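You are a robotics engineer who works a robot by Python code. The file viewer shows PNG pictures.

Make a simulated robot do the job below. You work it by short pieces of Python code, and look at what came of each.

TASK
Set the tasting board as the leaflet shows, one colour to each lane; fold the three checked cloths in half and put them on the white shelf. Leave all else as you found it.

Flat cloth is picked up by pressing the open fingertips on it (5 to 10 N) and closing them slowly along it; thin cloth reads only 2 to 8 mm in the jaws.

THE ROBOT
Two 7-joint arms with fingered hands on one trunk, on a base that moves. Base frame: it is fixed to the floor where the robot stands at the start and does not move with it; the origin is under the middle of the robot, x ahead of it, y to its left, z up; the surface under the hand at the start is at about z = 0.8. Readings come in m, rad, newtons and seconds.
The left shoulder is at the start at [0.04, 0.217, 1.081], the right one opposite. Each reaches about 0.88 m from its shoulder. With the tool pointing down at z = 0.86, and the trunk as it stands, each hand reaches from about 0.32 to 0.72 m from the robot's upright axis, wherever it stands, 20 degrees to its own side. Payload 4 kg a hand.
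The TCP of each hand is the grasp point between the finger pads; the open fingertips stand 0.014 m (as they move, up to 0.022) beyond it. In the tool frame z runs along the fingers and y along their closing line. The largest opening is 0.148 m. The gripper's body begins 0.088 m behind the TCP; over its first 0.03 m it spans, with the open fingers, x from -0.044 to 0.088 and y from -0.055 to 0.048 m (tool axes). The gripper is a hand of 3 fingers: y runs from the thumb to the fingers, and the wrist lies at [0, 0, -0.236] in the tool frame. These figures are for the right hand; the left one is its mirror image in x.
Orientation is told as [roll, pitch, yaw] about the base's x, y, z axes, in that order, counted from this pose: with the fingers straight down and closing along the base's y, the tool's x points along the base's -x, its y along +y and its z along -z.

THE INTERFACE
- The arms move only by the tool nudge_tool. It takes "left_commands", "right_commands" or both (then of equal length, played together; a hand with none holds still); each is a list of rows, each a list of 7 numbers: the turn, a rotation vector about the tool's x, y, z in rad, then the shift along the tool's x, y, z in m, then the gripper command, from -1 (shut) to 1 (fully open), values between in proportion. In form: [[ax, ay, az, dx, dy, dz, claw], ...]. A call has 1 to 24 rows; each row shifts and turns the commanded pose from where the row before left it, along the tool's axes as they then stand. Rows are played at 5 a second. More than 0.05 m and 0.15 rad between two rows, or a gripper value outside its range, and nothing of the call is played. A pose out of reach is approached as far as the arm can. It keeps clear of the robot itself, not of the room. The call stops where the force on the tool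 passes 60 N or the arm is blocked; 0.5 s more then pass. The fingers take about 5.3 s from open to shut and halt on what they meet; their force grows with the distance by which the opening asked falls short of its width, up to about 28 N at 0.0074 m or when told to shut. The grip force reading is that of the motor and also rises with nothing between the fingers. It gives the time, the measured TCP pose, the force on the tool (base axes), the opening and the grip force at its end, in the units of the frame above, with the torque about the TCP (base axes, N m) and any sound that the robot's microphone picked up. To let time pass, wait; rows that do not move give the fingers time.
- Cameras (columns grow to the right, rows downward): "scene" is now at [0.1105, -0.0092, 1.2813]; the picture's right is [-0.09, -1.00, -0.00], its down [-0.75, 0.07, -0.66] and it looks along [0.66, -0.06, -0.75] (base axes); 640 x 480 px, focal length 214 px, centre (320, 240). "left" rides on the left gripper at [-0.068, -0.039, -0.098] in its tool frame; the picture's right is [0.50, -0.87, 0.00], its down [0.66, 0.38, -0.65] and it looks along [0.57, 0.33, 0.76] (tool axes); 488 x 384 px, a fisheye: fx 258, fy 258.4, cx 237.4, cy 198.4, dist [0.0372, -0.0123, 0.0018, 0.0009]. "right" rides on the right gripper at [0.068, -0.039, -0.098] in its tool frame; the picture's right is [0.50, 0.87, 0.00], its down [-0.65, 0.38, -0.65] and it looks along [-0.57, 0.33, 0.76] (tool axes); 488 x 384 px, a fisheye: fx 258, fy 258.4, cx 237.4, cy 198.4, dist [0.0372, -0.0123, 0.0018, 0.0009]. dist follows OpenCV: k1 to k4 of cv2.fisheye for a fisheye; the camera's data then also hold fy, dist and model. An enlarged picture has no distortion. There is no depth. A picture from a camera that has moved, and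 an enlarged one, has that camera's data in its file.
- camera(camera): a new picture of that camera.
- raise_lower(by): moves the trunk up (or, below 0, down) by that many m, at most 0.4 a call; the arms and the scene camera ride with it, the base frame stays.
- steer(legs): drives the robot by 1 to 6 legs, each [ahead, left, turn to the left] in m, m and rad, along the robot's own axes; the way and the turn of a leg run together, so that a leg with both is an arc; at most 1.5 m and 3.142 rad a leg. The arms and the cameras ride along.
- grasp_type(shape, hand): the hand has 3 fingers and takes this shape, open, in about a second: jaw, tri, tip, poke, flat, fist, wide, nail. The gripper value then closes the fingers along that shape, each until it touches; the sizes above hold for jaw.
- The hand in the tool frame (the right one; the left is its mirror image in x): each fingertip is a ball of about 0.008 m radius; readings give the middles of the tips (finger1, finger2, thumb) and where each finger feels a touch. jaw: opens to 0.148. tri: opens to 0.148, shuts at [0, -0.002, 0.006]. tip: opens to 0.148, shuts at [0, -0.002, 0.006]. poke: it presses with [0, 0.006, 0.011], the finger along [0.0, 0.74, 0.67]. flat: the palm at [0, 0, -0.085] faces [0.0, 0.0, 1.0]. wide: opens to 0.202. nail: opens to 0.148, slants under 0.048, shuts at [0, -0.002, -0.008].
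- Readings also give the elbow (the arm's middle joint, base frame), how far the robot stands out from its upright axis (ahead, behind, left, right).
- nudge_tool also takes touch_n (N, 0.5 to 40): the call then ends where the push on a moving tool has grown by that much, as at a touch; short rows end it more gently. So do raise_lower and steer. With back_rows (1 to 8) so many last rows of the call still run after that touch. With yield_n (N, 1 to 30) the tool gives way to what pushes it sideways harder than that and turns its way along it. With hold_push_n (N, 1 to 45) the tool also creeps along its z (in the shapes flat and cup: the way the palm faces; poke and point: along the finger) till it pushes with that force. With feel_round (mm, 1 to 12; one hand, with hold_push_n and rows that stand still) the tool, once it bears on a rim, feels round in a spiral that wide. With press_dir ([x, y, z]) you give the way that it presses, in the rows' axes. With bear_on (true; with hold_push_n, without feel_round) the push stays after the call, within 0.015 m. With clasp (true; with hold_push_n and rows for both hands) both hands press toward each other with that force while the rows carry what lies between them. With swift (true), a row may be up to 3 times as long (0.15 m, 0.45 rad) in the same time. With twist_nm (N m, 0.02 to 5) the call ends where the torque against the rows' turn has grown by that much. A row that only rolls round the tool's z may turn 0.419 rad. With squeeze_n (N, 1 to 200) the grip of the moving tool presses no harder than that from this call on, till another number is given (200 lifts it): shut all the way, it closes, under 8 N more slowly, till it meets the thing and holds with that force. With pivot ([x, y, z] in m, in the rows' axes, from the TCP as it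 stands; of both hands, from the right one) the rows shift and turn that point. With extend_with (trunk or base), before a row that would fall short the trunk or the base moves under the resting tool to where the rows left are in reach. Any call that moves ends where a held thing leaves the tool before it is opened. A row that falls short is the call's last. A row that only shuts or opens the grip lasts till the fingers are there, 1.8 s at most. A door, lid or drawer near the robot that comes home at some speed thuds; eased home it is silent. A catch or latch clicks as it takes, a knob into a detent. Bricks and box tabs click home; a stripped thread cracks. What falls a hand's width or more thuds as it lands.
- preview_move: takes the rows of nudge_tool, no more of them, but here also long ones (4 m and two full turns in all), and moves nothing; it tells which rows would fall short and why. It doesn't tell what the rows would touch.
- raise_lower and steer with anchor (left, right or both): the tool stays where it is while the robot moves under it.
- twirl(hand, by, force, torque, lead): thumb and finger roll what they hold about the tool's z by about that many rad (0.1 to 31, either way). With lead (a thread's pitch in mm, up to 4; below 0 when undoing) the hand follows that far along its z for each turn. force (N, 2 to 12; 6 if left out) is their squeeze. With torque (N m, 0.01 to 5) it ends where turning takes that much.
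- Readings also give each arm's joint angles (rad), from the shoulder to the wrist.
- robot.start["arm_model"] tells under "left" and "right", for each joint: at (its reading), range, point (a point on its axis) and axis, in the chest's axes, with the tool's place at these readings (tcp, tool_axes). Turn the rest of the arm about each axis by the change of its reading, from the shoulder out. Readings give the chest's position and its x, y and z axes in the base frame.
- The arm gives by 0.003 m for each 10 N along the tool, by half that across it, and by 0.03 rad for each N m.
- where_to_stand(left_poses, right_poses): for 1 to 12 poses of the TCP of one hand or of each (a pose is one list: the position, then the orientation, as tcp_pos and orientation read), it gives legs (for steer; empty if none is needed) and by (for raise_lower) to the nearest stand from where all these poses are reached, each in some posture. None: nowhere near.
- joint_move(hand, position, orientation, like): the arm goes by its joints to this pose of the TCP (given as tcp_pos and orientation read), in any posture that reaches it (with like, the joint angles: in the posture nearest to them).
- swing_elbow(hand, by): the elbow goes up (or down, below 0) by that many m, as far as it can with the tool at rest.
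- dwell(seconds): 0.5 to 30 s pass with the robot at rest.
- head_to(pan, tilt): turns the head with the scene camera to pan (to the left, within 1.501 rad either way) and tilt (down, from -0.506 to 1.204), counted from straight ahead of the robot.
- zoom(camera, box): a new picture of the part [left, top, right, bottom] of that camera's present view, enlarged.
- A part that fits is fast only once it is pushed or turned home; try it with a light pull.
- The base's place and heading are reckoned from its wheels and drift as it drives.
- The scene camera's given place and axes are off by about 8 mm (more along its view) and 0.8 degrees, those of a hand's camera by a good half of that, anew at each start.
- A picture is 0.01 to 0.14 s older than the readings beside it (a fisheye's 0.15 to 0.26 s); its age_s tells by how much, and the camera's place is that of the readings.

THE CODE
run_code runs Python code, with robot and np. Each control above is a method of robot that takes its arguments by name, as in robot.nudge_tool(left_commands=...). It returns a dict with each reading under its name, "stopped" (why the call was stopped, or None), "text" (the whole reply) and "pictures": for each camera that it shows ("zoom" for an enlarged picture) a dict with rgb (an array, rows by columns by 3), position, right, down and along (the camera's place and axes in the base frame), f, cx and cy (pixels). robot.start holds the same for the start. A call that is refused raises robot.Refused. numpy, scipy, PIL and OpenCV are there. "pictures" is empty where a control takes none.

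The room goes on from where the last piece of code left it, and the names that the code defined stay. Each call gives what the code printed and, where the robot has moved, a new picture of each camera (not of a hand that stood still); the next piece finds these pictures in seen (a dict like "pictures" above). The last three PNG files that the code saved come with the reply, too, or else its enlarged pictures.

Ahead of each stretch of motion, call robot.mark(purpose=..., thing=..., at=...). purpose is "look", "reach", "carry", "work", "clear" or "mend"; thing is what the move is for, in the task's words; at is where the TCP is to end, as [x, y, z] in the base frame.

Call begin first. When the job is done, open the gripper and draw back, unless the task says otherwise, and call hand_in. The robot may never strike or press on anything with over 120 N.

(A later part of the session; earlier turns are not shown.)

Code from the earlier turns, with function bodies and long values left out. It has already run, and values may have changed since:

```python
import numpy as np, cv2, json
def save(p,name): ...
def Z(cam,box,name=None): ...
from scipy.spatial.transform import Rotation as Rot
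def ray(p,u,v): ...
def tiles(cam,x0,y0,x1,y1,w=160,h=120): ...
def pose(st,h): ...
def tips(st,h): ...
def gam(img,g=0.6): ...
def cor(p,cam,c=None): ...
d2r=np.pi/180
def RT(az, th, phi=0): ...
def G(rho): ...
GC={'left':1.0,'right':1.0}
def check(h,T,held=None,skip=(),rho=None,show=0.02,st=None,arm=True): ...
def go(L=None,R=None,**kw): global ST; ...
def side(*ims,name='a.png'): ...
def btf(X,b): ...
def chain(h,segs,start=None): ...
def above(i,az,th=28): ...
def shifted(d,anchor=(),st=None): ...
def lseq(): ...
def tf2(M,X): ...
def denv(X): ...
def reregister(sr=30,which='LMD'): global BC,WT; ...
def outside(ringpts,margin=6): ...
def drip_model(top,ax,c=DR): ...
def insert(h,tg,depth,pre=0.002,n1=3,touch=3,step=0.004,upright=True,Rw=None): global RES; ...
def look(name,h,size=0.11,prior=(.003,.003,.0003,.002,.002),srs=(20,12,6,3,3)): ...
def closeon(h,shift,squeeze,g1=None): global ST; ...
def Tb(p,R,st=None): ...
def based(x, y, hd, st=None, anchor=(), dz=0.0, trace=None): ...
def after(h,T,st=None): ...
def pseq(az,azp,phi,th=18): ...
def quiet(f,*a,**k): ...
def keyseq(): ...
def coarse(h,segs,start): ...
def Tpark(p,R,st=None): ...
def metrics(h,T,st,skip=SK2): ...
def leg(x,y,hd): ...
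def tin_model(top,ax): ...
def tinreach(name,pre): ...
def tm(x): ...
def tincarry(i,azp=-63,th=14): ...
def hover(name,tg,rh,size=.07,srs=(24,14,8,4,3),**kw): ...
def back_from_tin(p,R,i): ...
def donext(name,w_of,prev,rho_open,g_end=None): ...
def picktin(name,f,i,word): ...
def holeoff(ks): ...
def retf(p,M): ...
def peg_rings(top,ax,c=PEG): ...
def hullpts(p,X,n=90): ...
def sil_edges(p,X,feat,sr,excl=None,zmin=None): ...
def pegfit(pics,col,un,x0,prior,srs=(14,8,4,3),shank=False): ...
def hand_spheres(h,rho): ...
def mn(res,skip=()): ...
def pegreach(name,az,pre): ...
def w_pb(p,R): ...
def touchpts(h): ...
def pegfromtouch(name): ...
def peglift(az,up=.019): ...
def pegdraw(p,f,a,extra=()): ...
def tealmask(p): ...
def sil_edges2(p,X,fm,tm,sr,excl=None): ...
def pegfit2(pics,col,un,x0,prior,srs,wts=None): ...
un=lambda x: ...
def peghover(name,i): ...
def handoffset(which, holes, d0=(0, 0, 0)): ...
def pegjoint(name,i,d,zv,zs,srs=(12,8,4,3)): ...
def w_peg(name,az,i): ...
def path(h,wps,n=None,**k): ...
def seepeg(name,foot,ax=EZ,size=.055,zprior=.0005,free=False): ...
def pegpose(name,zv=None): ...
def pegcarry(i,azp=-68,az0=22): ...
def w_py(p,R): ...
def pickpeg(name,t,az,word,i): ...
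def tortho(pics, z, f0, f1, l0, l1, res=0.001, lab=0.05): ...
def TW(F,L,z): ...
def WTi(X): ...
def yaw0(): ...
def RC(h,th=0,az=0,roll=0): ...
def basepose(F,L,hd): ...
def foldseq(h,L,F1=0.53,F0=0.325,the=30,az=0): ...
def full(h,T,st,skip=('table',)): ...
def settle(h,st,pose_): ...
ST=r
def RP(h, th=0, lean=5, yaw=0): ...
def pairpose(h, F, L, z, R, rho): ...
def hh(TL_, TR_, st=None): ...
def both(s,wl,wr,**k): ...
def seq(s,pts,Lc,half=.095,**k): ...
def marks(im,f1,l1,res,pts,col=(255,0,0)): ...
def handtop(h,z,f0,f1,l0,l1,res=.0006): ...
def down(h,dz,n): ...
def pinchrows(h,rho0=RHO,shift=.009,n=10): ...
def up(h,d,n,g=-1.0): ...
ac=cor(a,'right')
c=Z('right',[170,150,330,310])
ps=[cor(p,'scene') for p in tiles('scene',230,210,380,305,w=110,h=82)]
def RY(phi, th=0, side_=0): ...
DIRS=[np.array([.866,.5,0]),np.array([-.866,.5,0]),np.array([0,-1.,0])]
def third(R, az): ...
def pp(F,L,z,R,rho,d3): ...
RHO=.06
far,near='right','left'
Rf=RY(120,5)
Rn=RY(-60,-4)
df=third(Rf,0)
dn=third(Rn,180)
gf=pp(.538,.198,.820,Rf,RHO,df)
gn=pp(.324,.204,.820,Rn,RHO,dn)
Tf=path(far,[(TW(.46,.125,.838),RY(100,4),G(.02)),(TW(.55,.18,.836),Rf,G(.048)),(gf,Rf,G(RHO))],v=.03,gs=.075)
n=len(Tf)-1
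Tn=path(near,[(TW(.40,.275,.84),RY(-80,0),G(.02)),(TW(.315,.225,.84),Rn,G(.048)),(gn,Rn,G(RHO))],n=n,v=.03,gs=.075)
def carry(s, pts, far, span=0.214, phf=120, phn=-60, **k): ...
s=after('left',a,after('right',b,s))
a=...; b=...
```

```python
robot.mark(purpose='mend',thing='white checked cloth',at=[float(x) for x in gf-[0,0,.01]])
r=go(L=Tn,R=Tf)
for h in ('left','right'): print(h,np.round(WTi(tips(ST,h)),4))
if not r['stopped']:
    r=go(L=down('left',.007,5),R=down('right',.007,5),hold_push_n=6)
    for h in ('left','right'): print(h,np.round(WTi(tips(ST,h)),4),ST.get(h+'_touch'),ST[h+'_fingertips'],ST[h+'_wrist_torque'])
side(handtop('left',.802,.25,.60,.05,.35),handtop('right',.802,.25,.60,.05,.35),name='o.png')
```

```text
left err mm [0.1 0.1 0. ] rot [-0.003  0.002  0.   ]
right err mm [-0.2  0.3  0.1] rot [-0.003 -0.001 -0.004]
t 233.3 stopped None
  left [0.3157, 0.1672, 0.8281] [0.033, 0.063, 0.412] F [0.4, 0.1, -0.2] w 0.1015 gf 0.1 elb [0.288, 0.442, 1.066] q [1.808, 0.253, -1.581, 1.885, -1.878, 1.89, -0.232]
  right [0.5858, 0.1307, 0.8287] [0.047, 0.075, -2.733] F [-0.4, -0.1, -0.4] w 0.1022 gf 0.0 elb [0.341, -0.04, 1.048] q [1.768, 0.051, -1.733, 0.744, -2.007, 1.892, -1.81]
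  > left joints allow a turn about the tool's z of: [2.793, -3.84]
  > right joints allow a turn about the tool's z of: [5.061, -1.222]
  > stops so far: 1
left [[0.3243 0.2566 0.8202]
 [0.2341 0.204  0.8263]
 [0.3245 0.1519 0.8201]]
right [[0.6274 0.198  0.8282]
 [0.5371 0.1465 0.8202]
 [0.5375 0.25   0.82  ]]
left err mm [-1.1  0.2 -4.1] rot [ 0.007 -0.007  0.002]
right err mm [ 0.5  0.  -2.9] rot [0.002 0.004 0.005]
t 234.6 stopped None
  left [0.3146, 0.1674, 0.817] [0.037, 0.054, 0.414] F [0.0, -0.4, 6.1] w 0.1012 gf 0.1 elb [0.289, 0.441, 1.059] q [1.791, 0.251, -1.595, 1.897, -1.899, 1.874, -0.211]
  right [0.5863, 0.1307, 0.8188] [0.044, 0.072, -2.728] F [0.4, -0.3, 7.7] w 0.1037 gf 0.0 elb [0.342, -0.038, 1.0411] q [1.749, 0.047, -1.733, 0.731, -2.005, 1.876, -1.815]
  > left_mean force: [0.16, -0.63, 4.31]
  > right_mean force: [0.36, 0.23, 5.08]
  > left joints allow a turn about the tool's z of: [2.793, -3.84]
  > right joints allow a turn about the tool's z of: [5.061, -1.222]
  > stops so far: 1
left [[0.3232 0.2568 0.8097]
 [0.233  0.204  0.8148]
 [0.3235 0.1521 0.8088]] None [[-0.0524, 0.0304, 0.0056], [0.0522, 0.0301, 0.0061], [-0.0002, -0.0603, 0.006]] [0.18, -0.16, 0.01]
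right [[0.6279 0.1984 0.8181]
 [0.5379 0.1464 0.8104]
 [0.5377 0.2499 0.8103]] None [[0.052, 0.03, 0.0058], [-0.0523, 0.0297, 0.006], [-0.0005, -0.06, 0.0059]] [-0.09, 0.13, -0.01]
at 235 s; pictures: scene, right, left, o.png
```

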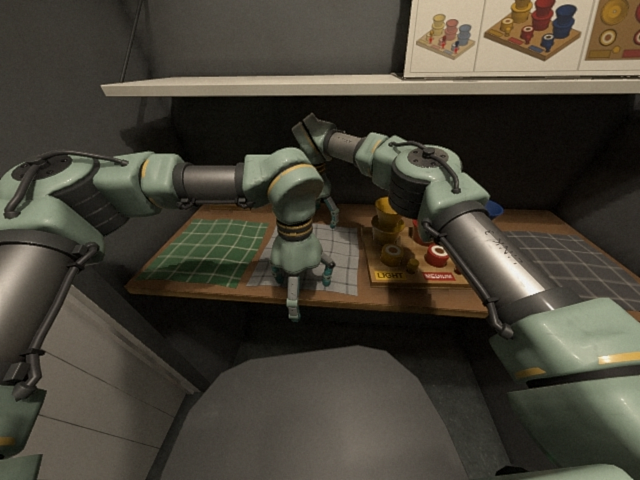

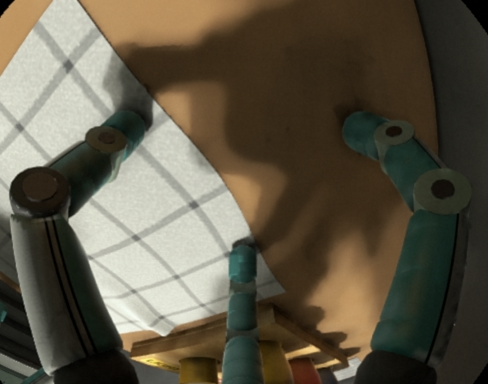

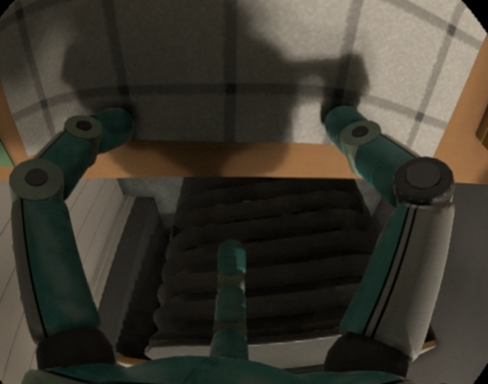

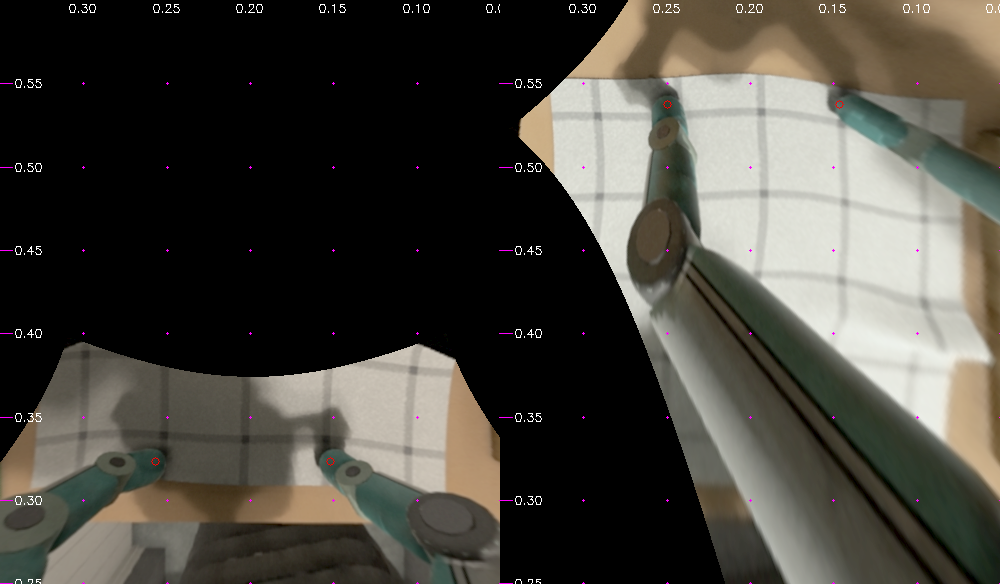

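```python
def gather(h,d3,r0,r1,step=.0018,k=.53,hold=0):
    p,R=pose(ST,h);T=[(p,R,GC[h])];r1_=max(r1,.014);n=max(1,int(round((r0-r1_)/step)))
    for i in range(1,n+1):
        rr=r0+(r1_-r0)*i/n;T.append((p-R@d3*k*(r0-rr),R,G(rr)))
    if r1<.014: T.append((p-R@d3*k*(r0-.008),R,-1.0))
    return T+[T[-1]]*hold
robot.mark(purpose='work',thing='white checked cloth',at=[float(x) for x in gather('right',df,.06,.008)[-1][0]])
r=go(L=gather('left',dn,.06,.04),R=gather('right',df,.06,.04),hold_push_n=6)
for h in ('left','right'): print(h,np.round(WTi(tips(ST,h)),4),ST.get(h+'_touch'),ST[h+'_fingertips'],ST[h+'_wrist_torque'])
side(handtop('left',.802,.25,.60,.05,.35),handtop('right',.802,.25,.60,.05,.35),name='o.png')
Z('scene',[235,195,385,307],'z.png')
```

```text
left err mm [-5.7 -0.1 -0.2] rot [-0.007  0.003 -0.002]
right err mm [ 5.5 -0.2  1.1] rot [ 0.    -0.001  0.002]
t 240.9 stopped stopped in row 6 (left hand): the held thing left the tool; the commanded pose is now the measured one
  left [0.3194, 0.1661, 0.8161] [0.032, 0.059, 0.412] F [-2.4, -1.8, 6.8] w 0.0958 gf 0.1 elb [0.2901, 0.441, 1.058] q [1.787, 0.25, -1.599, 1.878, -1.895, 1.869, -0.229]
  right [0.5813, 0.1317, 0.819] [0.044, 0.073, -2.726] F [0.9, 2.3, 2.9] w 0.0878 gf 0.1 elb [0.343, -0.046, 1.043] q [1.752, 0.066, -1.728, 0.787, -2.007, 1.871, -1.778]
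  > left_touch: [[-0.0385, 0.0169, 0.0143], -, [-0.0052, -0.0517, 0.0141]]
  > left joints allow a turn about the tool's z of: [2.793, -3.84]
  > right joints allow a turn about the tool's z of: [5.061, -1.222]
  > stops so far: 1
  > stopped in row 6 (left hand): the held thing left the tool; the commanded pose is now the measured one
left [[0.3192 0.2395 0.8102]
 [0.2495 0.2035 0.8136]
 [0.3225 0.1611 0.81  ]] [[-0.0385, 0.0169, 0.0143], None, [-0.0052, -0.0517, 0.0141]] [[-0.0364, 0.0207, 0.0044], [0.0421, 0.0244, 0.0058], [0.0, -0.0489, 0.0045]] [0.1, -0.15, 0.0]
right [[0.6115 0.1993 0.8166]
 [0.5356 0.1507 0.8102]
 [0.5364 0.2445 0.811 ]] None [[0.0423, 0.0239, 0.0066], [-0.048, 0.0276, 0.0065], [-0.0001, -0.053, 0.0057]] [-0.14, 0.02, 0.0]
at 242 s; pictures: scene, right, left, o.png, z.png
```

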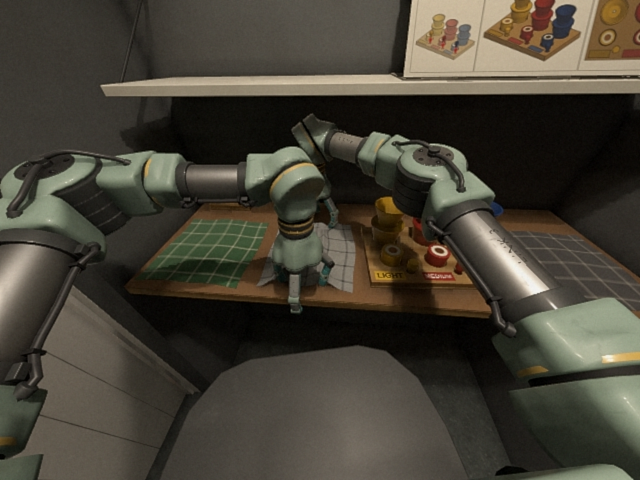

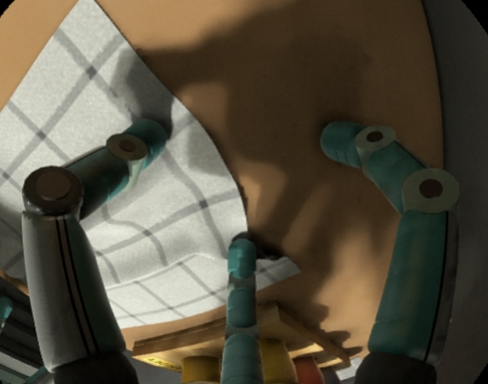

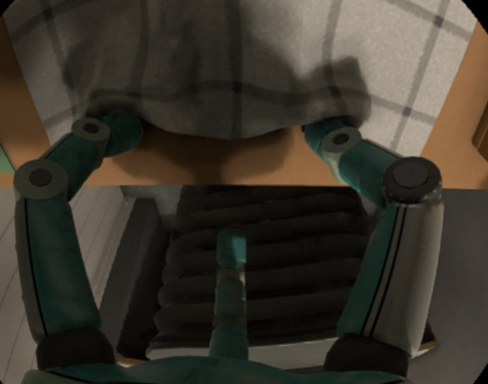

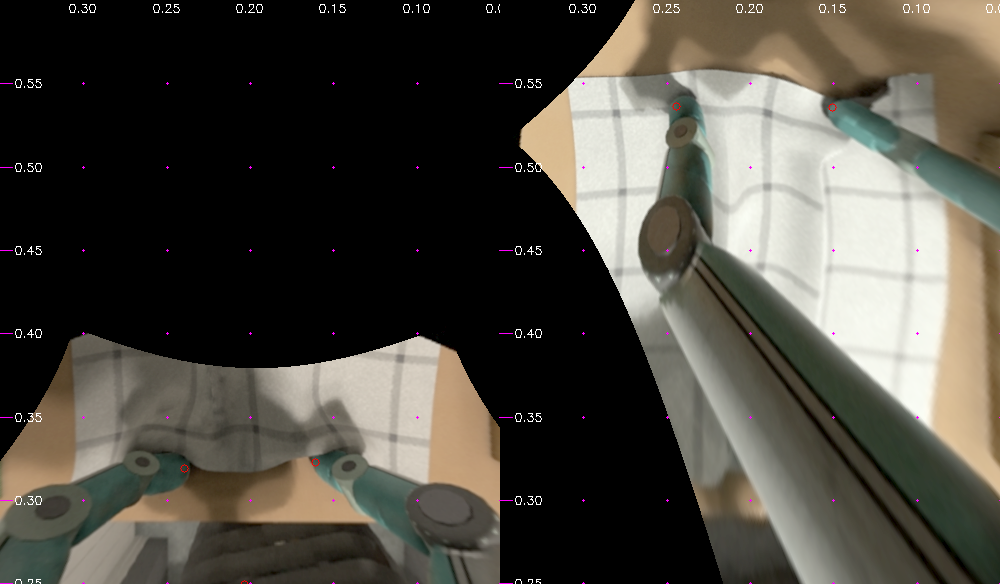

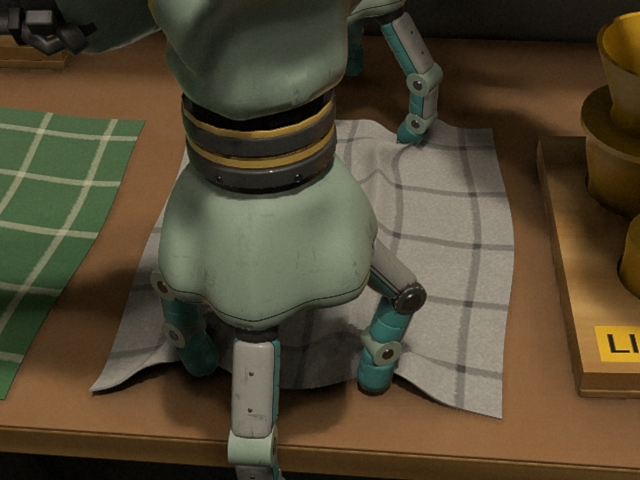

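```python
a=Z('right',[0,60,330,384]);b=Z('left',[60,0,420,250])
side(gam(b['rgb']),gam(a['rgb']),name='a.png')
c=Z('scene',[250,245,360,305]);save(gam(c['rgb']),'b.png')
print(ST['text'])
```

```text
t: 240.9
left_tcp_pos: [0.3194, 0.1661, 0.8161]
left_orientation: [0.032, 0.059, 0.412]
left_contact_force: [-2.4, -1.8, 6.8]
left_wrist_torque: [0.1, -0.15, 0.0]
left_width: 0.0958
left_gripper_force: 0.1
left_shape: jaw
left_fingertips: [[-0.0364, 0.0207, 0.0044], [0.0421, 0.0244, 0.0058], [0.0, -0.0489, 0.0045]]
left_touch: [[-0.0385, 0.0169, 0.0143], -, [-0.0052, -0.0517, 0.0141]]
left_joint angles: [1.787, 0.25, -1.599, 1.878, -1.895, 1.869, -0.229]
left_elbow: [0.2901, 0.441, 1.058]
right_tcp_pos: [0.5813, 0.1317, 0.819]
right_orientation: [0.044, 0.073, -2.726]
right_contact_force: [0.9, 2.3, 2.9]
right_wrist_torque: [-0.14, 0.02, 0.0]
right_width: 0.0878
right_gripper_force: 0.1
right_shape: jaw
right_fingertips: [[0.0423, 0.0239, 0.0066], [-0.048, 0.0276, 0.0065], [-0.0001, -0.053, 0.0057]]
right_joint angles: [1.752, 0.066, -1.728, 0.787, -2.007, 1.871, -1.778]
right_elbow: [0.343, -0.046, 1.043]
left joints allow a turn about the tool's z of: [2.793, -3.84]
right joints allow a turn about the tool's z of: [5.061, -1.222]
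trunk travel left (down, up): [-0.151, 0.355]
robot x, y, heading: [-0.0825, 0.123, 0.096]
stands out: [0.73, 0.28, 0.33, 0.28]
chest position: [-0.0721, 0.1283, 0.9805]
chest axes: [[0.9957, 0.0922, -0.004], [-0.0922, 0.9957, -0.0002], [0.004, 0.0006, 1.0]]
head pan, tilt: [-0.12, 0.7]
stops so far: 1
stopped in row 6 (left hand): the held thing left the tool; the commanded pose is now the measured one
at 242 s; pictures: a.png, b.png
```

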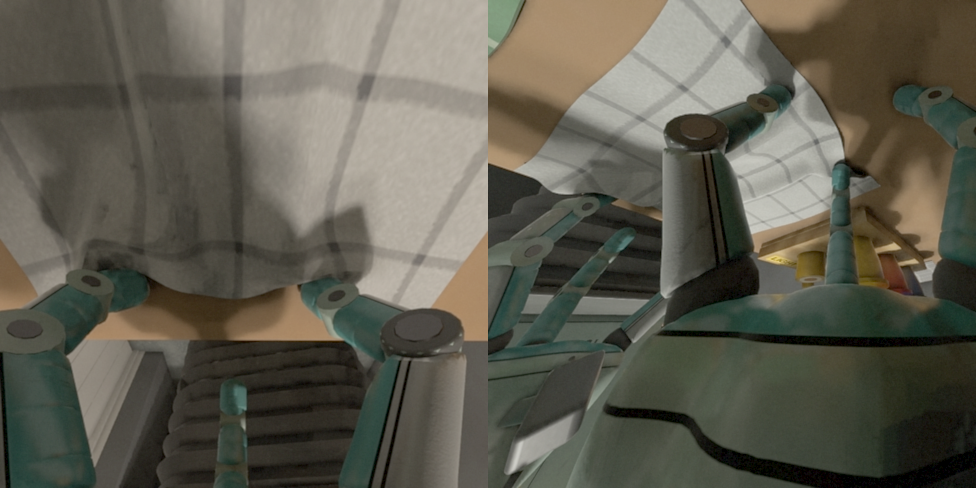

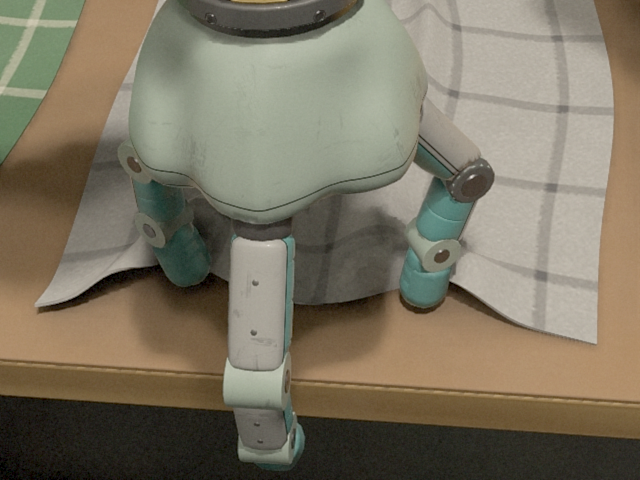

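```python
def hop(h,d3,Rr,F,L,rho,zt=.817,up_=.02,n=7):
    p,R=pose(ST,h);q=pp(F,L,zt,Rr,rho,d3)
    return path(h,[(p+[0,0,up_*.8]+.1*(q-p)*[1,1,0],R),(.5*(p+q)*[1,1,0]+[0,0,p[2]+up_],Rr,G(rho)),(q+[0,0,.008],Rr),(q,Rr)],n=n)
a=hop('left',dn,Rn,.354,.198,.058,zt=.819,up_=.022);b=hop('right',df,Rf,.508,.198,.058,zt=.819,up_=.02)
check('left',a);check('right',b);print(hh(a,b))
robot.mark(purpose='mend',thing='white checked cloth',at=[float(x) for x in b[-1][0]])
r=go(L=a,R=b)
for h in ('left','right'): print(h,np.round(WTi(tips(ST,h)),4))
side(handtop('left',.802,.25,.60,.05,.35),handtop('right',.802,.25,.60,.05,.35),name='o.png')
Z('scene',[235,195,385,307],'z.png')
```

```text
left 7 rows {'shelf': (0.089, 'wrist', 6), 'table': (-0.0008, 'f0', 0)}
  q end [ 1.8127  0.21   -1.6165  1.7444 -1.8738  1.8884 -0.3338] elbow [0.2948 0.427  1.0644] ikerr 0.0 q5-7 max [1.8927 1.9031 0.3421]
right 7 rows {'shelf': (0.0179, 'wrist', 5), 'table': (0.0018, 'f2', 0)}
  q end [ 1.7768  0.1342 -1.707   0.989  -2.0165  1.8804 -1.6463] elbow [ 0.3466 -0.07    1.0493] ikerr 0.0 q5-7 max [2.0165 1.9049 1.799 ]
(0.05, 'wrist', 'fore', 6)
left err mm [ 1.3  0.2 -2.8] rot [-0.001  0.002  0.   ]
right err mm [ 1.  -0.4 -1.4] rot [0.001 0.001 0.005]
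t 244.6 stopped None
  left [0.347, 0.1579, 0.8242] [0.035, 0.063, 0.412] F [0.2, 0.4, 0.4] w 0.0994 gf 0.0 elb [0.291, 0.427, 1.066] q [1.81, 0.213, -1.62, 1.749, -1.876, 1.878, -0.328]
  right [0.5562, 0.1335, 0.8261] [0.042, 0.075, -2.724] F [-0.5, -0.1, -0.3] w 0.0986 gf 0.0 elb [0.343, -0.072, 1.053] q [1.778, 0.138, -1.712, 0.998, -2.011, 1.871, -1.641]
  > left joints allow a turn about the tool's z of: [2.618, -3.84]
  > right joints allow a turn about the tool's z of: [4.887, -1.396]
  > stops so far: 1
left [[0.3542 0.2482 0.816 ]
 [0.2683 0.1988 0.8224]
 [0.355  0.1478 0.8162]]
right [[0.5952 0.1982 0.825 ]
 [0.5093 0.1478 0.8188]
 [0.5092 0.2476 0.8184]]
at 245 s; pictures: scene, right, left, o.png, z.png
```

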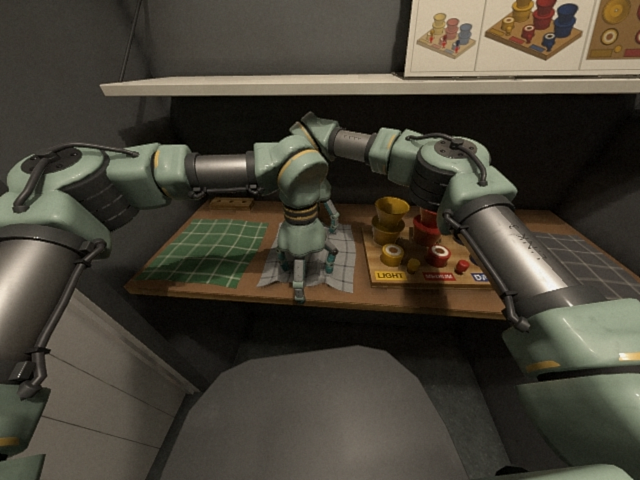

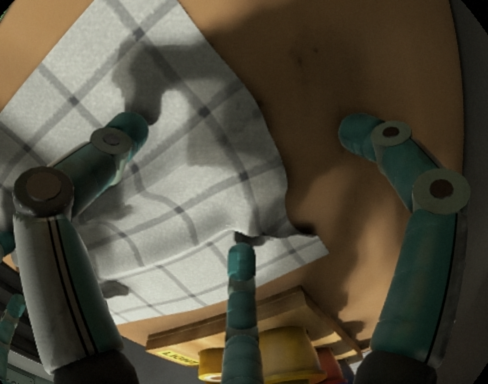

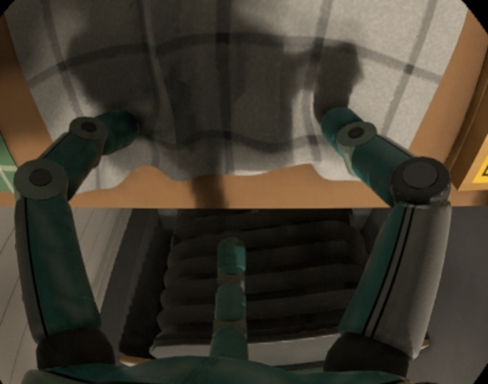

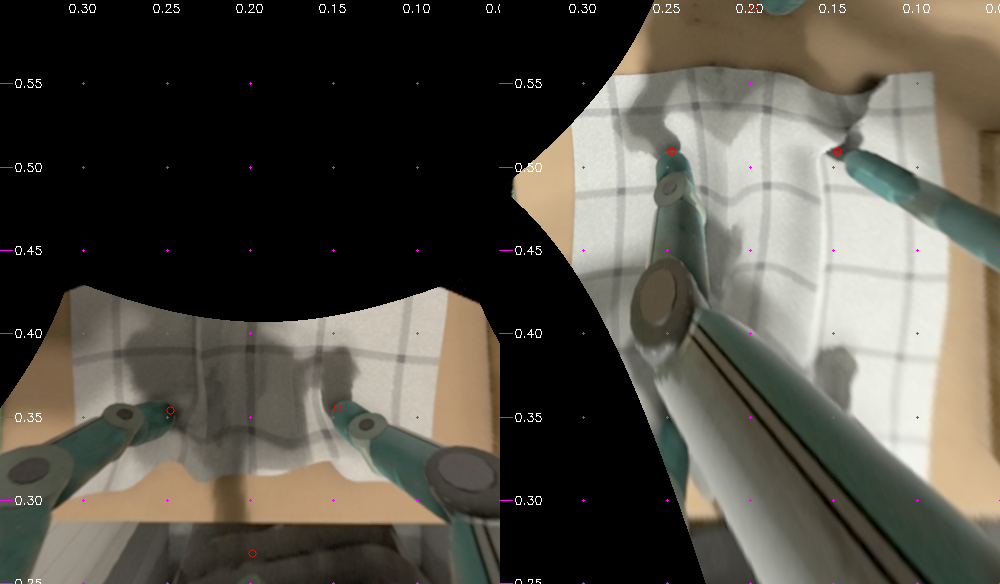

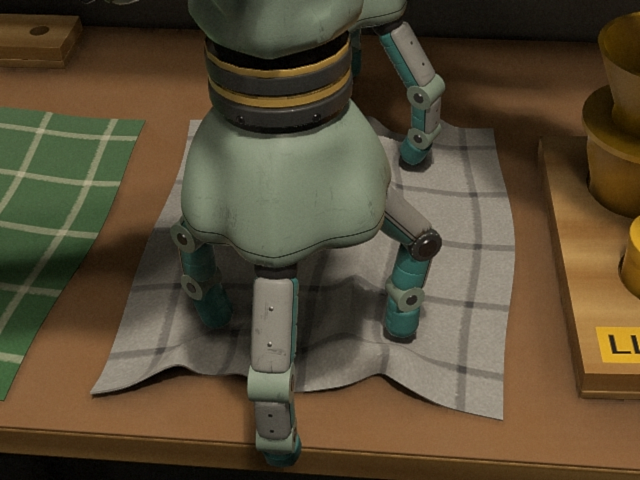

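```python
def spread(h,d3,r0,r1,dz,pre=3,n=5,k=.55):
    p,R=pose(ST,h);p1=p-[0,0,dz];T=[(p,R,GC[h])]+[(p1,R,GC[h])]*pre
    for i in range(1,n+1):
        rr=r0+(r1-r0)*i/n;T.append((p1+R@d3*k*(rr-r0),R,G(rr)))
    return T
r=go(L=spread('left',dn,.058,.079,.0055,pre=4),R=spread('right',df,.058,.079,.0075,pre=4),hold_push_n=4)
for h in ('left','right'): print(h,np.round(WTi(tips(ST,h)),4),ST.get(h+'_touch'),ST[h+'_fingertips'],ST[h+'_wrist_torque'])
side(handtop('left',.802,.25,.60,.05,.35),handtop('right',.802,.25,.60,.05,.35),name='o.png')
Z('scene',[235,195,385,307],'z.png')
```

```text
left err mm [-0.7  0.8 -3.1] rot [ 0.002 -0.004 -0.   ]
right err mm [ 0.4 -1.6 -1.7] rot [ 0.007 -0.003 -0.006]
t 247.0 stopped None
  left [0.3349, 0.16, 0.8164] [0.035, 0.059, 0.412] F [0.6, 0.5, 0.9] w 0.1429 gf 0.1 elb [0.291, 0.432, 1.061] q [1.796, 0.227, -1.616, 1.808, -1.887, 1.866, -0.276]
  right [0.568, 0.1307, 0.8179] [0.037, 0.08, -2.73] F [-0.7, -1.4, 1.8] w 0.1444 gf 2.4 elb [0.344, -0.066, 1.046] q [1.759, 0.122, -1.717, 0.93, -2.005, 1.85, -1.679]
  > left joints allow a turn about the tool's z of: [2.618, -3.84]
  > right joints allow a turn about the tool's z of: [4.887, -1.222]
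  > stops so far: 1
left [[0.3549 0.2709 0.8093]
 [0.2355 0.1986 0.8154]
 [0.357  0.1259 0.8093]] None [[-0.0712, 0.0418, 0.0044], [0.0684, 0.039, 0.0064], [-0.0005, -0.0848, 0.0041]] [0.09, -0.02, 0.01]
right [[0.6277 0.1966 0.8188]
 [0.5097 0.1233 0.8098]
 [0.5088 0.2671 0.8099]] None [[0.0678, 0.0387, 0.006], [-0.0713, 0.0431, 0.004], [-0.0003, -0.0819, 0.005]] [-0.17, 0.03, 0.06]
at 247 s; pictures: scene, right, left, o.png, z.png
```

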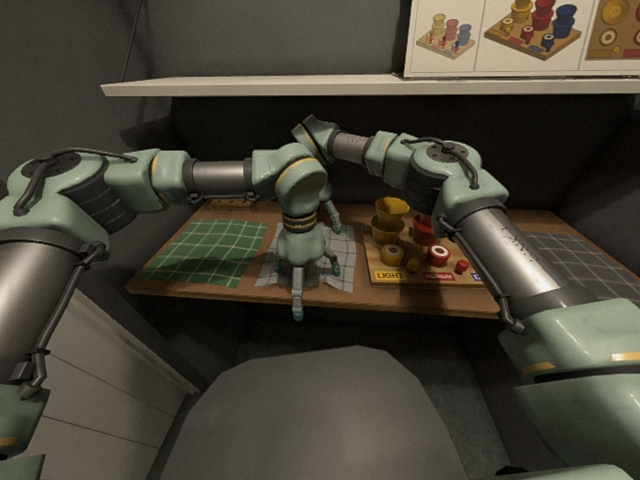

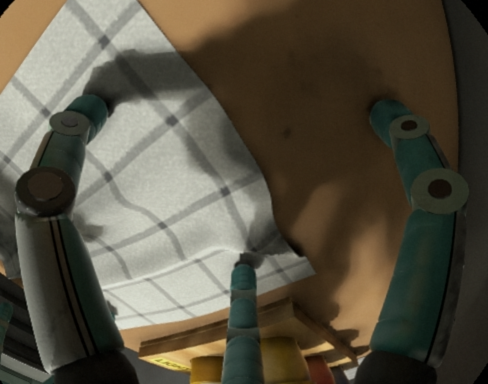

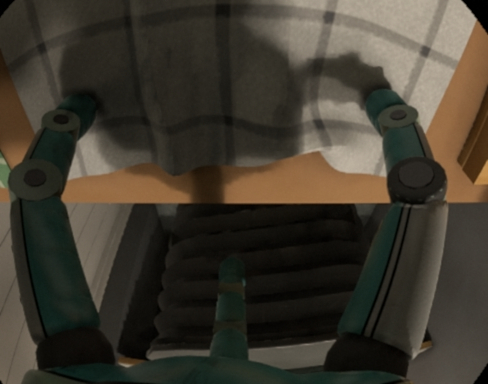

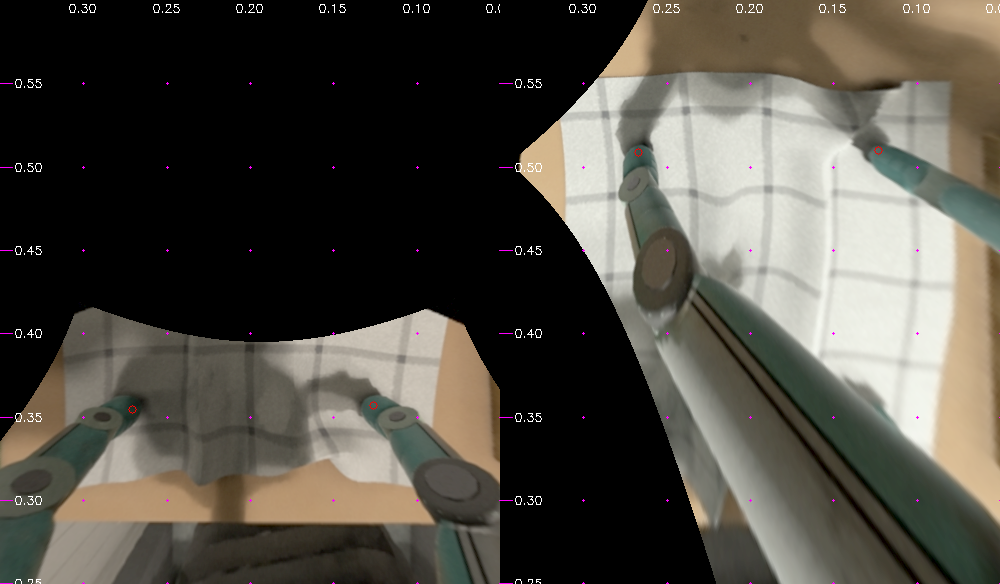

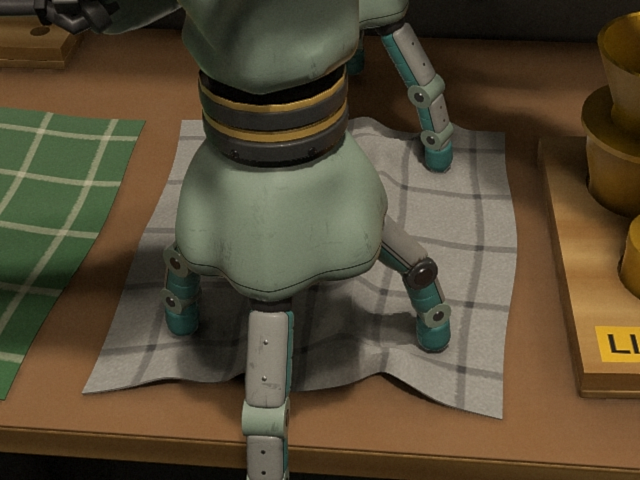

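```python
Rn=RY(-60,0);Rf=RY(120,0)
def hop2(h,Rr,X,rho,up_=.014,n=None):
    p,R=pose(ST,h);q=np.array(X)
    return path(h,[(p+[0,0,up_],R,GC[h]),(q*[1,1,0]+[0,0,p[2]+up_],Rr,G(rho)),(q,Rr)],n=n,gs=.08,v=.012)
a=hop2('left',Rn,TW(.327,.203,.8235),.03,up_=.018);b=hop2('right',Rf,TW(.538,.192,.8235),.03,up_=.018,n=len(a)-1)
check('left',a);check('right',b);print(hh(a,b))
robot.mark(purpose='mend',thing='white checked cloth',at=[float(x) for x in b[-1][0]])
r=go(L=a,R=b)
for h in ('left','right'): print(h,np.round(WTi(tips(ST,h)),4))
side(handtop('left',.802,.27,.42,.1,.3,res=.0004),handtop('right',.802,.45,.60,.1,.3,res=.0004),name='o.png')
```

```text
left 22 rows {'shelf': (0.0989, 'wrist', 3), 'table': (-0.0018, 'f2', 0)}
  q end [ 1.8166  0.2382 -1.6167  1.8184 -1.9223  1.8489 -0.2682] elbow [0.2928 0.4364 1.0645] ikerr 0.0 q5-7 max [1.9223 1.8931 0.3019]
right 22 rows {'shelf': (0.0201, 'wrist', 16), 'table': (-0.0016, 'f1', 0)}
  q end [ 1.7707  0.0985 -1.7376  0.851  -1.9558  1.9409 -1.7815] elbow [ 0.3474 -0.0576  1.046 ] ikerr 0.0 q5-7 max [2.0036 1.9612 1.8013]
(0.063, 'wrist', 'fore', 2)
left err mm [ 0.4 -0.3 -1.1] rot [-0.005  0.007 -0.001]
right err mm [-0.1  1.5 -1.3] rot [-0.001  0.002 -0.001]
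t 252.3 stopped None
  left [0.3481, 0.1622, 0.8224] [-0.002, 0.009, 0.41] F [-0.1, -0.2, 0.3] w 0.0454 gf 0.1 elb [0.289, 0.437, 1.067] q [1.813, 0.239, -1.618, 1.819, -1.918, 1.841, -0.265]
  right [0.5561, 0.1293, 0.8222] [0.0, -0.002, -2.732] F [-0.5, 0.0, 0.1] w 0.0432 gf 0.0 elb [0.343, -0.057, 1.0499] q [1.773, 0.098, -1.744, 0.855, -1.95, 1.934, -1.775]
  > left joints allow a turn about the tool's z of: [2.793, -3.84]
  > right joints allow a turn about the tool's z of: [5.061, -1.222]
  > stops so far: 1
left [[0.3421 0.2286 0.8163]
 [0.2974 0.2026 0.8165]
 [0.3434 0.1767 0.8156]]
right [[0.5679 0.1934 0.8167]
 [0.5234 0.1681 0.8158]
 [0.5223 0.2195 0.8159]]
at 252 s; pictures: scene, right, left, o.png
```

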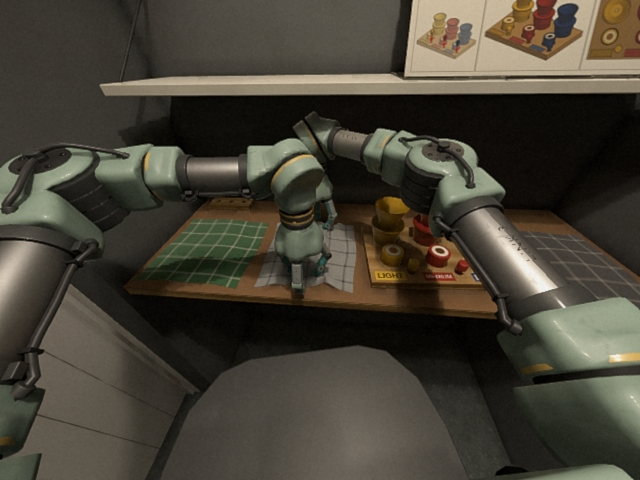

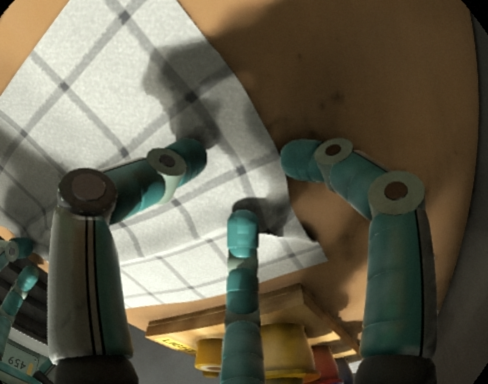

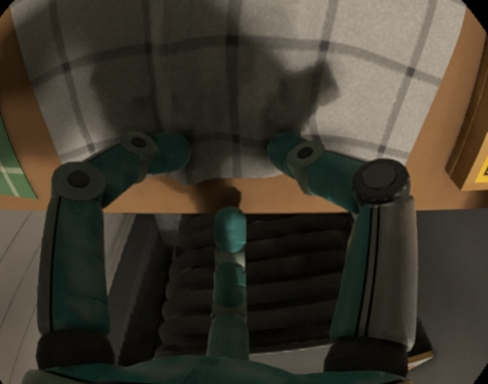

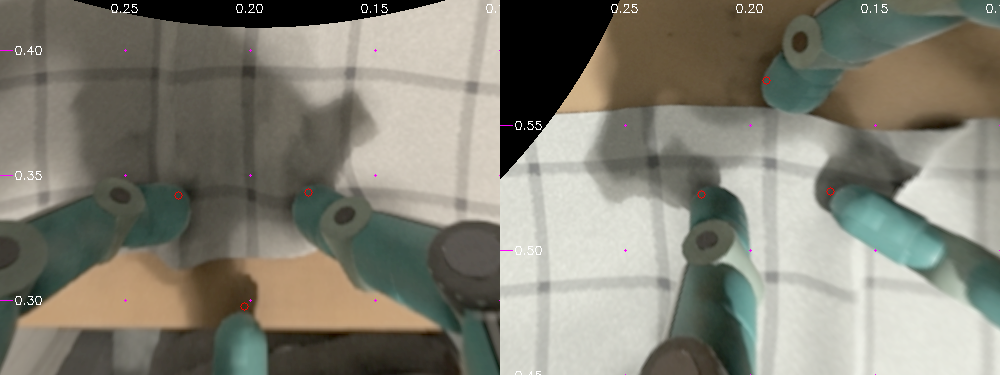

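```python
def pressrows(h,d,n=4,gs=()):
    p,R=pose(ST,h);q=p+TW(*d)-TW(0,0,0);return [(p,R,GC[h])]+[(q,R,GC[h])]*n+[(q,R,g) for g in gs]
def look(name='o.png'):
    for h in ('left','right'): print(h,np.round(WTi(tips(ST,h)),4).tolist(),ST.get(h+'_touch'),ST[h+'_fingertips'])
    a=Z('left',[130,70,330,270]);b=Z('right',[140,70,340,270]);side(gam(a['rgb']),gam(b['rgb']),name=name)
r=go(L=pressrows('left',(.006,-.001,-.004),5),R=pressrows('right',(0,-.002,-.004),5),hold_push_n=7,squeeze_n=10)
look('a.png')
gs=[G(.028),G(.026),G(.024),G(.022)]
r=go(L=pressrows('left',(0,0,0),0,gs),R=pressrows('right',(0,0,0),0,gs),hold_push_n=7)
look('b.png')
```

```text
left err mm [ 0.5 -0.7 -4.7] rot [-0.001 -0.01   0.002]
right err mm [ 0.5  0.6 -2. ] rot [0.004 0.002 0.001]
t 253.9 stopped None
  left [0.3544, 0.1598, 0.8137] [-0.007, 0.0, 0.412] F [1.4, -1.5, 3.2] w 0.0389 gf 3.2 elb [0.291, 0.434, 1.061] q [1.799, 0.232, -1.632, 1.803, -1.936, 1.822, -0.265]
  right [0.5564, 0.1279, 0.8162] [-0.004, -0.002, -2.731] F [-0.2, 0.3, 8.5] w 0.0443 gf 0.1 elb [0.344, -0.058, 1.045] q [1.759, 0.101, -1.742, 0.853, -1.95, 1.922, -1.772]
  > left_mean force: [0.46, 0.44, 4.61]
  > right_mean force: [0.28, 0.44, 7.12]
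  > left joints allow a turn about the tool's z of: [2.793, -3.84]
  > right joints allow a turn about the tool's z of: [5.061, -1.222]
  > stops so far: 1
left [[0.3433, 0.2199, 0.8099], [0.316, 0.2009, 0.8105], [0.3468, 0.1796, 0.8101]] None [[-0.0175, 0.0116, 0.0037], [0.0156, 0.0088, 0.0031], [-0.0004, -0.025, 0.0038]]
right [[0.5684, 0.1921, 0.8107], [0.523, 0.1658, 0.8102], [0.5228, 0.2181, 0.81]] None [[0.0261, 0.0151, 0.0054], [-0.0263, 0.0152, 0.006], [-0.0004, -0.0302, 0.0063]]
left err mm [-0.7  0.3 -1. ] rot [0. 0. 0.]
right err mm [-0.1 -0.8 -0.6] rot [-0.    -0.004 -0.   ]
t 256.5 stopped None
  left [0.3537, 0.1601, 0.8127] [-0.007, 0.0, 0.412] F [1.3, 0.1, 4.8] w 0.0248 gf 2.4 elb [0.291, 0.434, 1.061] q [1.796, 0.232, -1.632, 1.805, -1.937, 1.82, -0.264]
  right [0.5563, 0.1271, 0.8156] [-0.002, 0.002, -2.731] F [-0.4, -0.6, 9.8] w 0.0266 gf 0.0 elb [0.344, -0.06, 1.045] q [1.759, 0.105, -1.742, 0.862, -1.951, 1.916, -1.766]
  > left_mean force: [1.52, -1.01, 5.81]
  > right_mean force: [-0.78, 0.39, 6.73]
  > right_touch: [[0.0167, 0.0099, 0.0148], -, -]
  > left joints allow a turn about the tool's z of: [2.793, -3.84]
  > right joints allow a turn about the tool's z of: [5.061, -1.222]
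  > stops so far: 1
left [[0.3395, 0.2123, 0.8105], [0.3214, 0.2017, 0.81], [0.3404, 0.1882, 0.8099]] None [[-0.011, 0.0064, 0.0022], [0.01, 0.0063, 0.0027], [0.0003, -0.0149, 0.0029]]
right [[0.5587, 0.1921, 0.8097], [0.5278, 0.1753, 0.8101], [0.5287, 0.2069, 0.8104]] [[0.0167, 0.0099, 0.0148], None, None] [[0.0181, 0.0096, 0.0059], [-0.017, 0.0087, 0.0054], [-0.0005, -0.0182, 0.0052]]
at 257 s; pictures: scene, right, left, a.png, b.png
```

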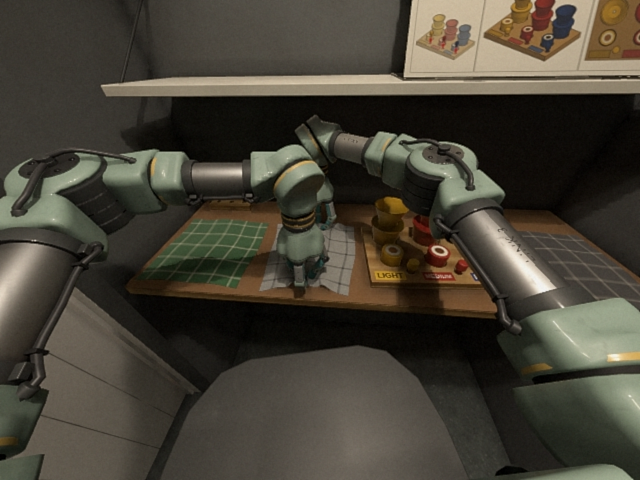

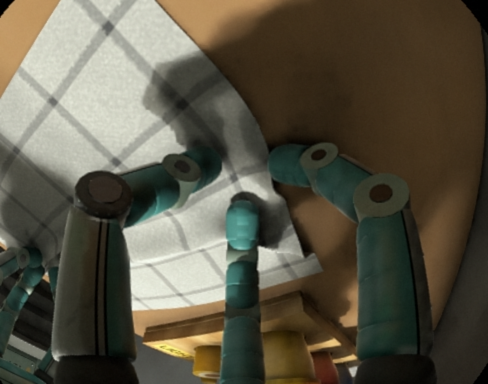

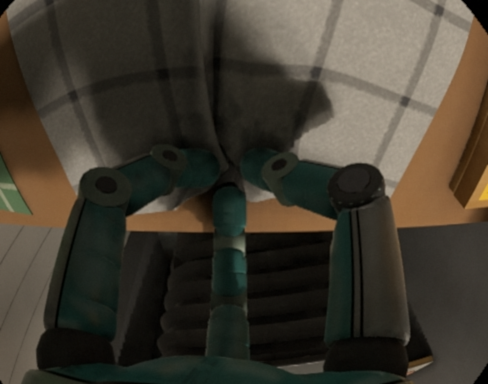

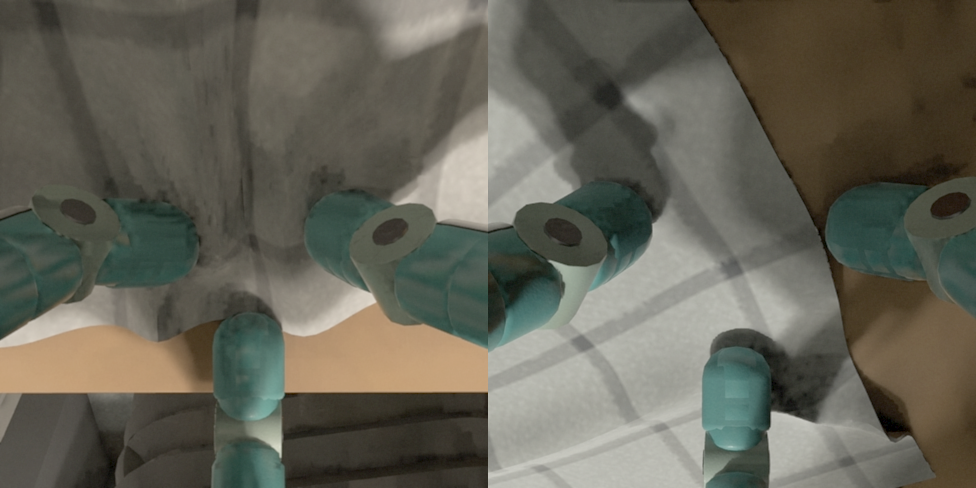

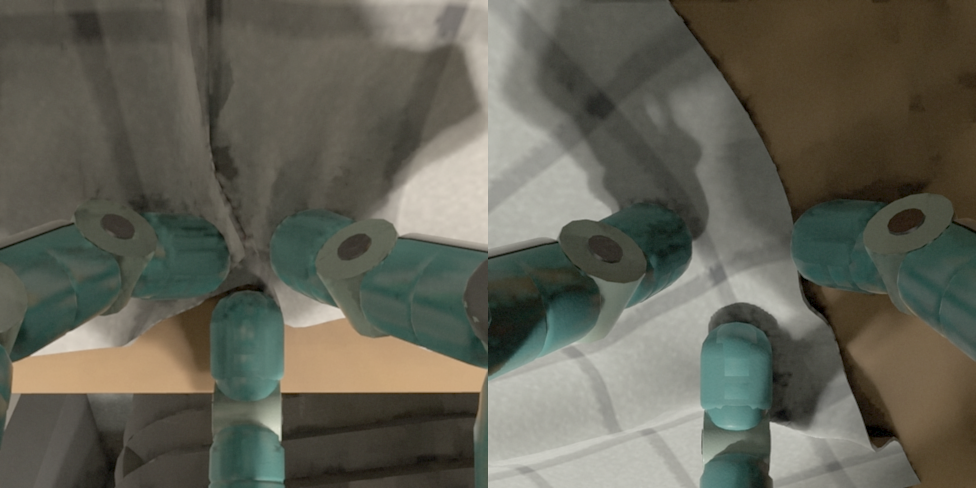

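```python
side(handtop('left',.802,.27,.42,.08,.32,res=.0004),handtop('right',.802,.42,.60,.08,.32,res=.0004),name='o.png')
Z('scene',[245,205,375,302],'z.png')
```

```text
at 257 s; pictures: o.png, z.png
```

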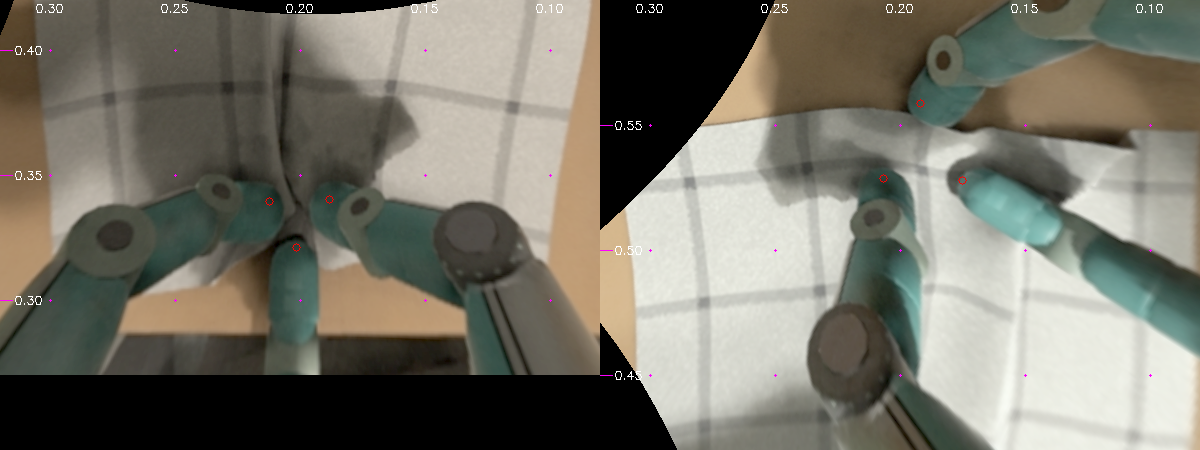

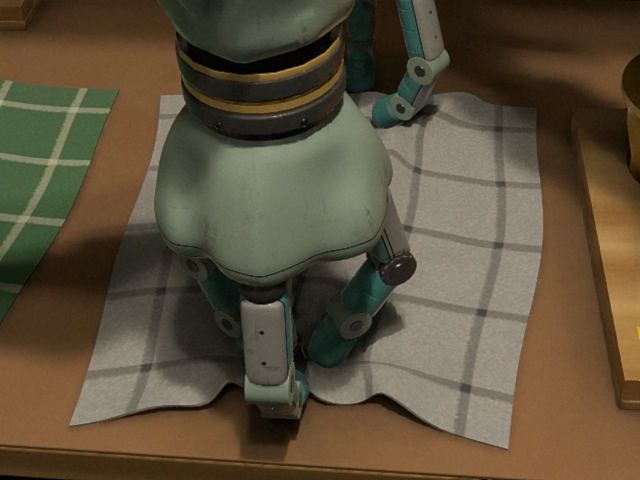

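```python
b=hop2('right',Rf,TW(.542,.192,.8235),.041,up_=.016)
check('right',b)
robot.mark(purpose='mend',thing='white checked cloth',at=[float(x) for x in b[-1][0]])
r=go(R=b)
r=go(R=pressrows('right',(0,0,-.004),4),hold_push_n=5)
look('a.png')
gs=[G(x) for x in (.039,.037,.035,.033,.031)]
r=go(R=pressrows('right',(0,0,0),0,gs),hold_push_n=5)
look('b.png')
side(handtop('left',.802,.27,.42,.08,.32,res=.0004),handtop('right',.802,.42,.60,.08,.32,res=.0004),name='o.png')
```

```text
right 11 rows {'shelf': (0.0244, 'wrist', 3), 'table': (0.0, 'f1', 0)}
  q end [ 1.7707  0.0821 -1.7528  0.8032 -1.9429  1.9403 -1.814 ] elbow [ 0.3455 -0.0512  1.0457] ikerr 0.0 q5-7 max [1.9485 1.9555 1.829 ]
right err mm [-0.   0.5 -5.1] rot [-0.008 -0.    -0.   ]
t 261.0 stopped None
  right [0.5601, 0.1278, 0.8184] [0.007, -0.003, -2.731] F [-0.5, 0.1, 0.0] w 0.0641 gf 0.0 elb [0.343, -0.052, 1.047] q [1.766, 0.084, -1.758, 0.82, -1.946, 1.929, -1.794]
  > left_touch: [-, [0.0091, 0.0096, 0.013], -]
  > right joints allow a turn about the tool's z of: [5.061, -1.222]
  > stops so far: 1
right err mm [0.1 0.  1.8] rot [ 0.004  0.002 -0.   ]
t 262.0 stopped None
  right [0.5602, 0.1278, 0.8162] [0.003, -0.003, -2.731] F [-1.4, -1.4, 6.7] w 0.0652 gf 0.1 elb [0.343, -0.052, 1.045] q [1.761, 0.084, -1.758, 0.813, -1.943, 1.923, -1.798]
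  > left_mean force: [0.17, 0.55, 6.21]
  > left_touch: [-, [0.0103, 0.0095, 0.0125], -]
  > right_mean force: [-0.35, -0.56, 7.85]
  > right_touch: [[0.0365, 0.0191, 0.0155], -, -]
  > right joints allow a turn about the tool's z of: [5.061, -1.222]
  > stops so far: 1
left [[0.3398, 0.2127, 0.8099], [0.3179, 0.2014, 0.8101], [0.3412, 0.1876, 0.8094]] [None, [0.0103, 0.0095, 0.0125], None] [[-0.0117, 0.0061, 0.0036], [0.0129, 0.0073, 0.0035], [-0.0003, -0.0163, 0.0043]]
right [[0.5821, 0.1925, 0.8106], [0.522, 0.1579, 0.8112], [0.5221, 0.227, 0.8105]] [[0.0365, 0.0191, 0.0155], None, None] [[0.0348, 0.02, 0.0056], [-0.0346, 0.0199, 0.0052], [0.0, -0.0399, 0.0056]]
right err mm [ 0.7 -0.8  0.2] rot [ 0.001 -0.001 -0.002]
t 263.3 stopped stopped in row 2 (right hand): the held thing left the tool; the commanded pose is now the measured one
  right [0.5609, 0.127, 0.8164] [0.002, -0.002, -2.733] F [0.5, -1.8, 4.3] w 0.0583 gf 0.0 elb [0.343, -0.053, 1.046] q [1.763, 0.086, -1.758, 0.817, -1.943, 1.923, -1.796]
  > left_mean force: [-0.86, 0.04, 7.05]
  > right_mean force: [-0.99, 1.09, 1.82]
  > right joints allow a turn about the tool's z of: [5.061, -1.222]
  > stops so far: 1
  > stopped in row 2 (right hand): the held thing left the tool; the commanded pose is now the measured one
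left [[0.3402, 0.2145, 0.8108], [0.3161, 0.2014, 0.8098], [0.3408, 0.1867, 0.8107]] None [[-0.013, 0.0076, 0.0034], [0.0145, 0.0083, 0.0045], [0.0004, -0.0168, 0.0037]]
right [[0.5783, 0.1917, 0.81], [0.5251, 0.1608, 0.8106], [0.5237, 0.2249, 0.8104]] None [[0.0308, 0.0177, 0.0064], [-0.0307, 0.018, 0.0059], [0.0, -0.0383, 0.0059]]
at 264 s; pictures: scene, right, a.png, b.png, o.png
```

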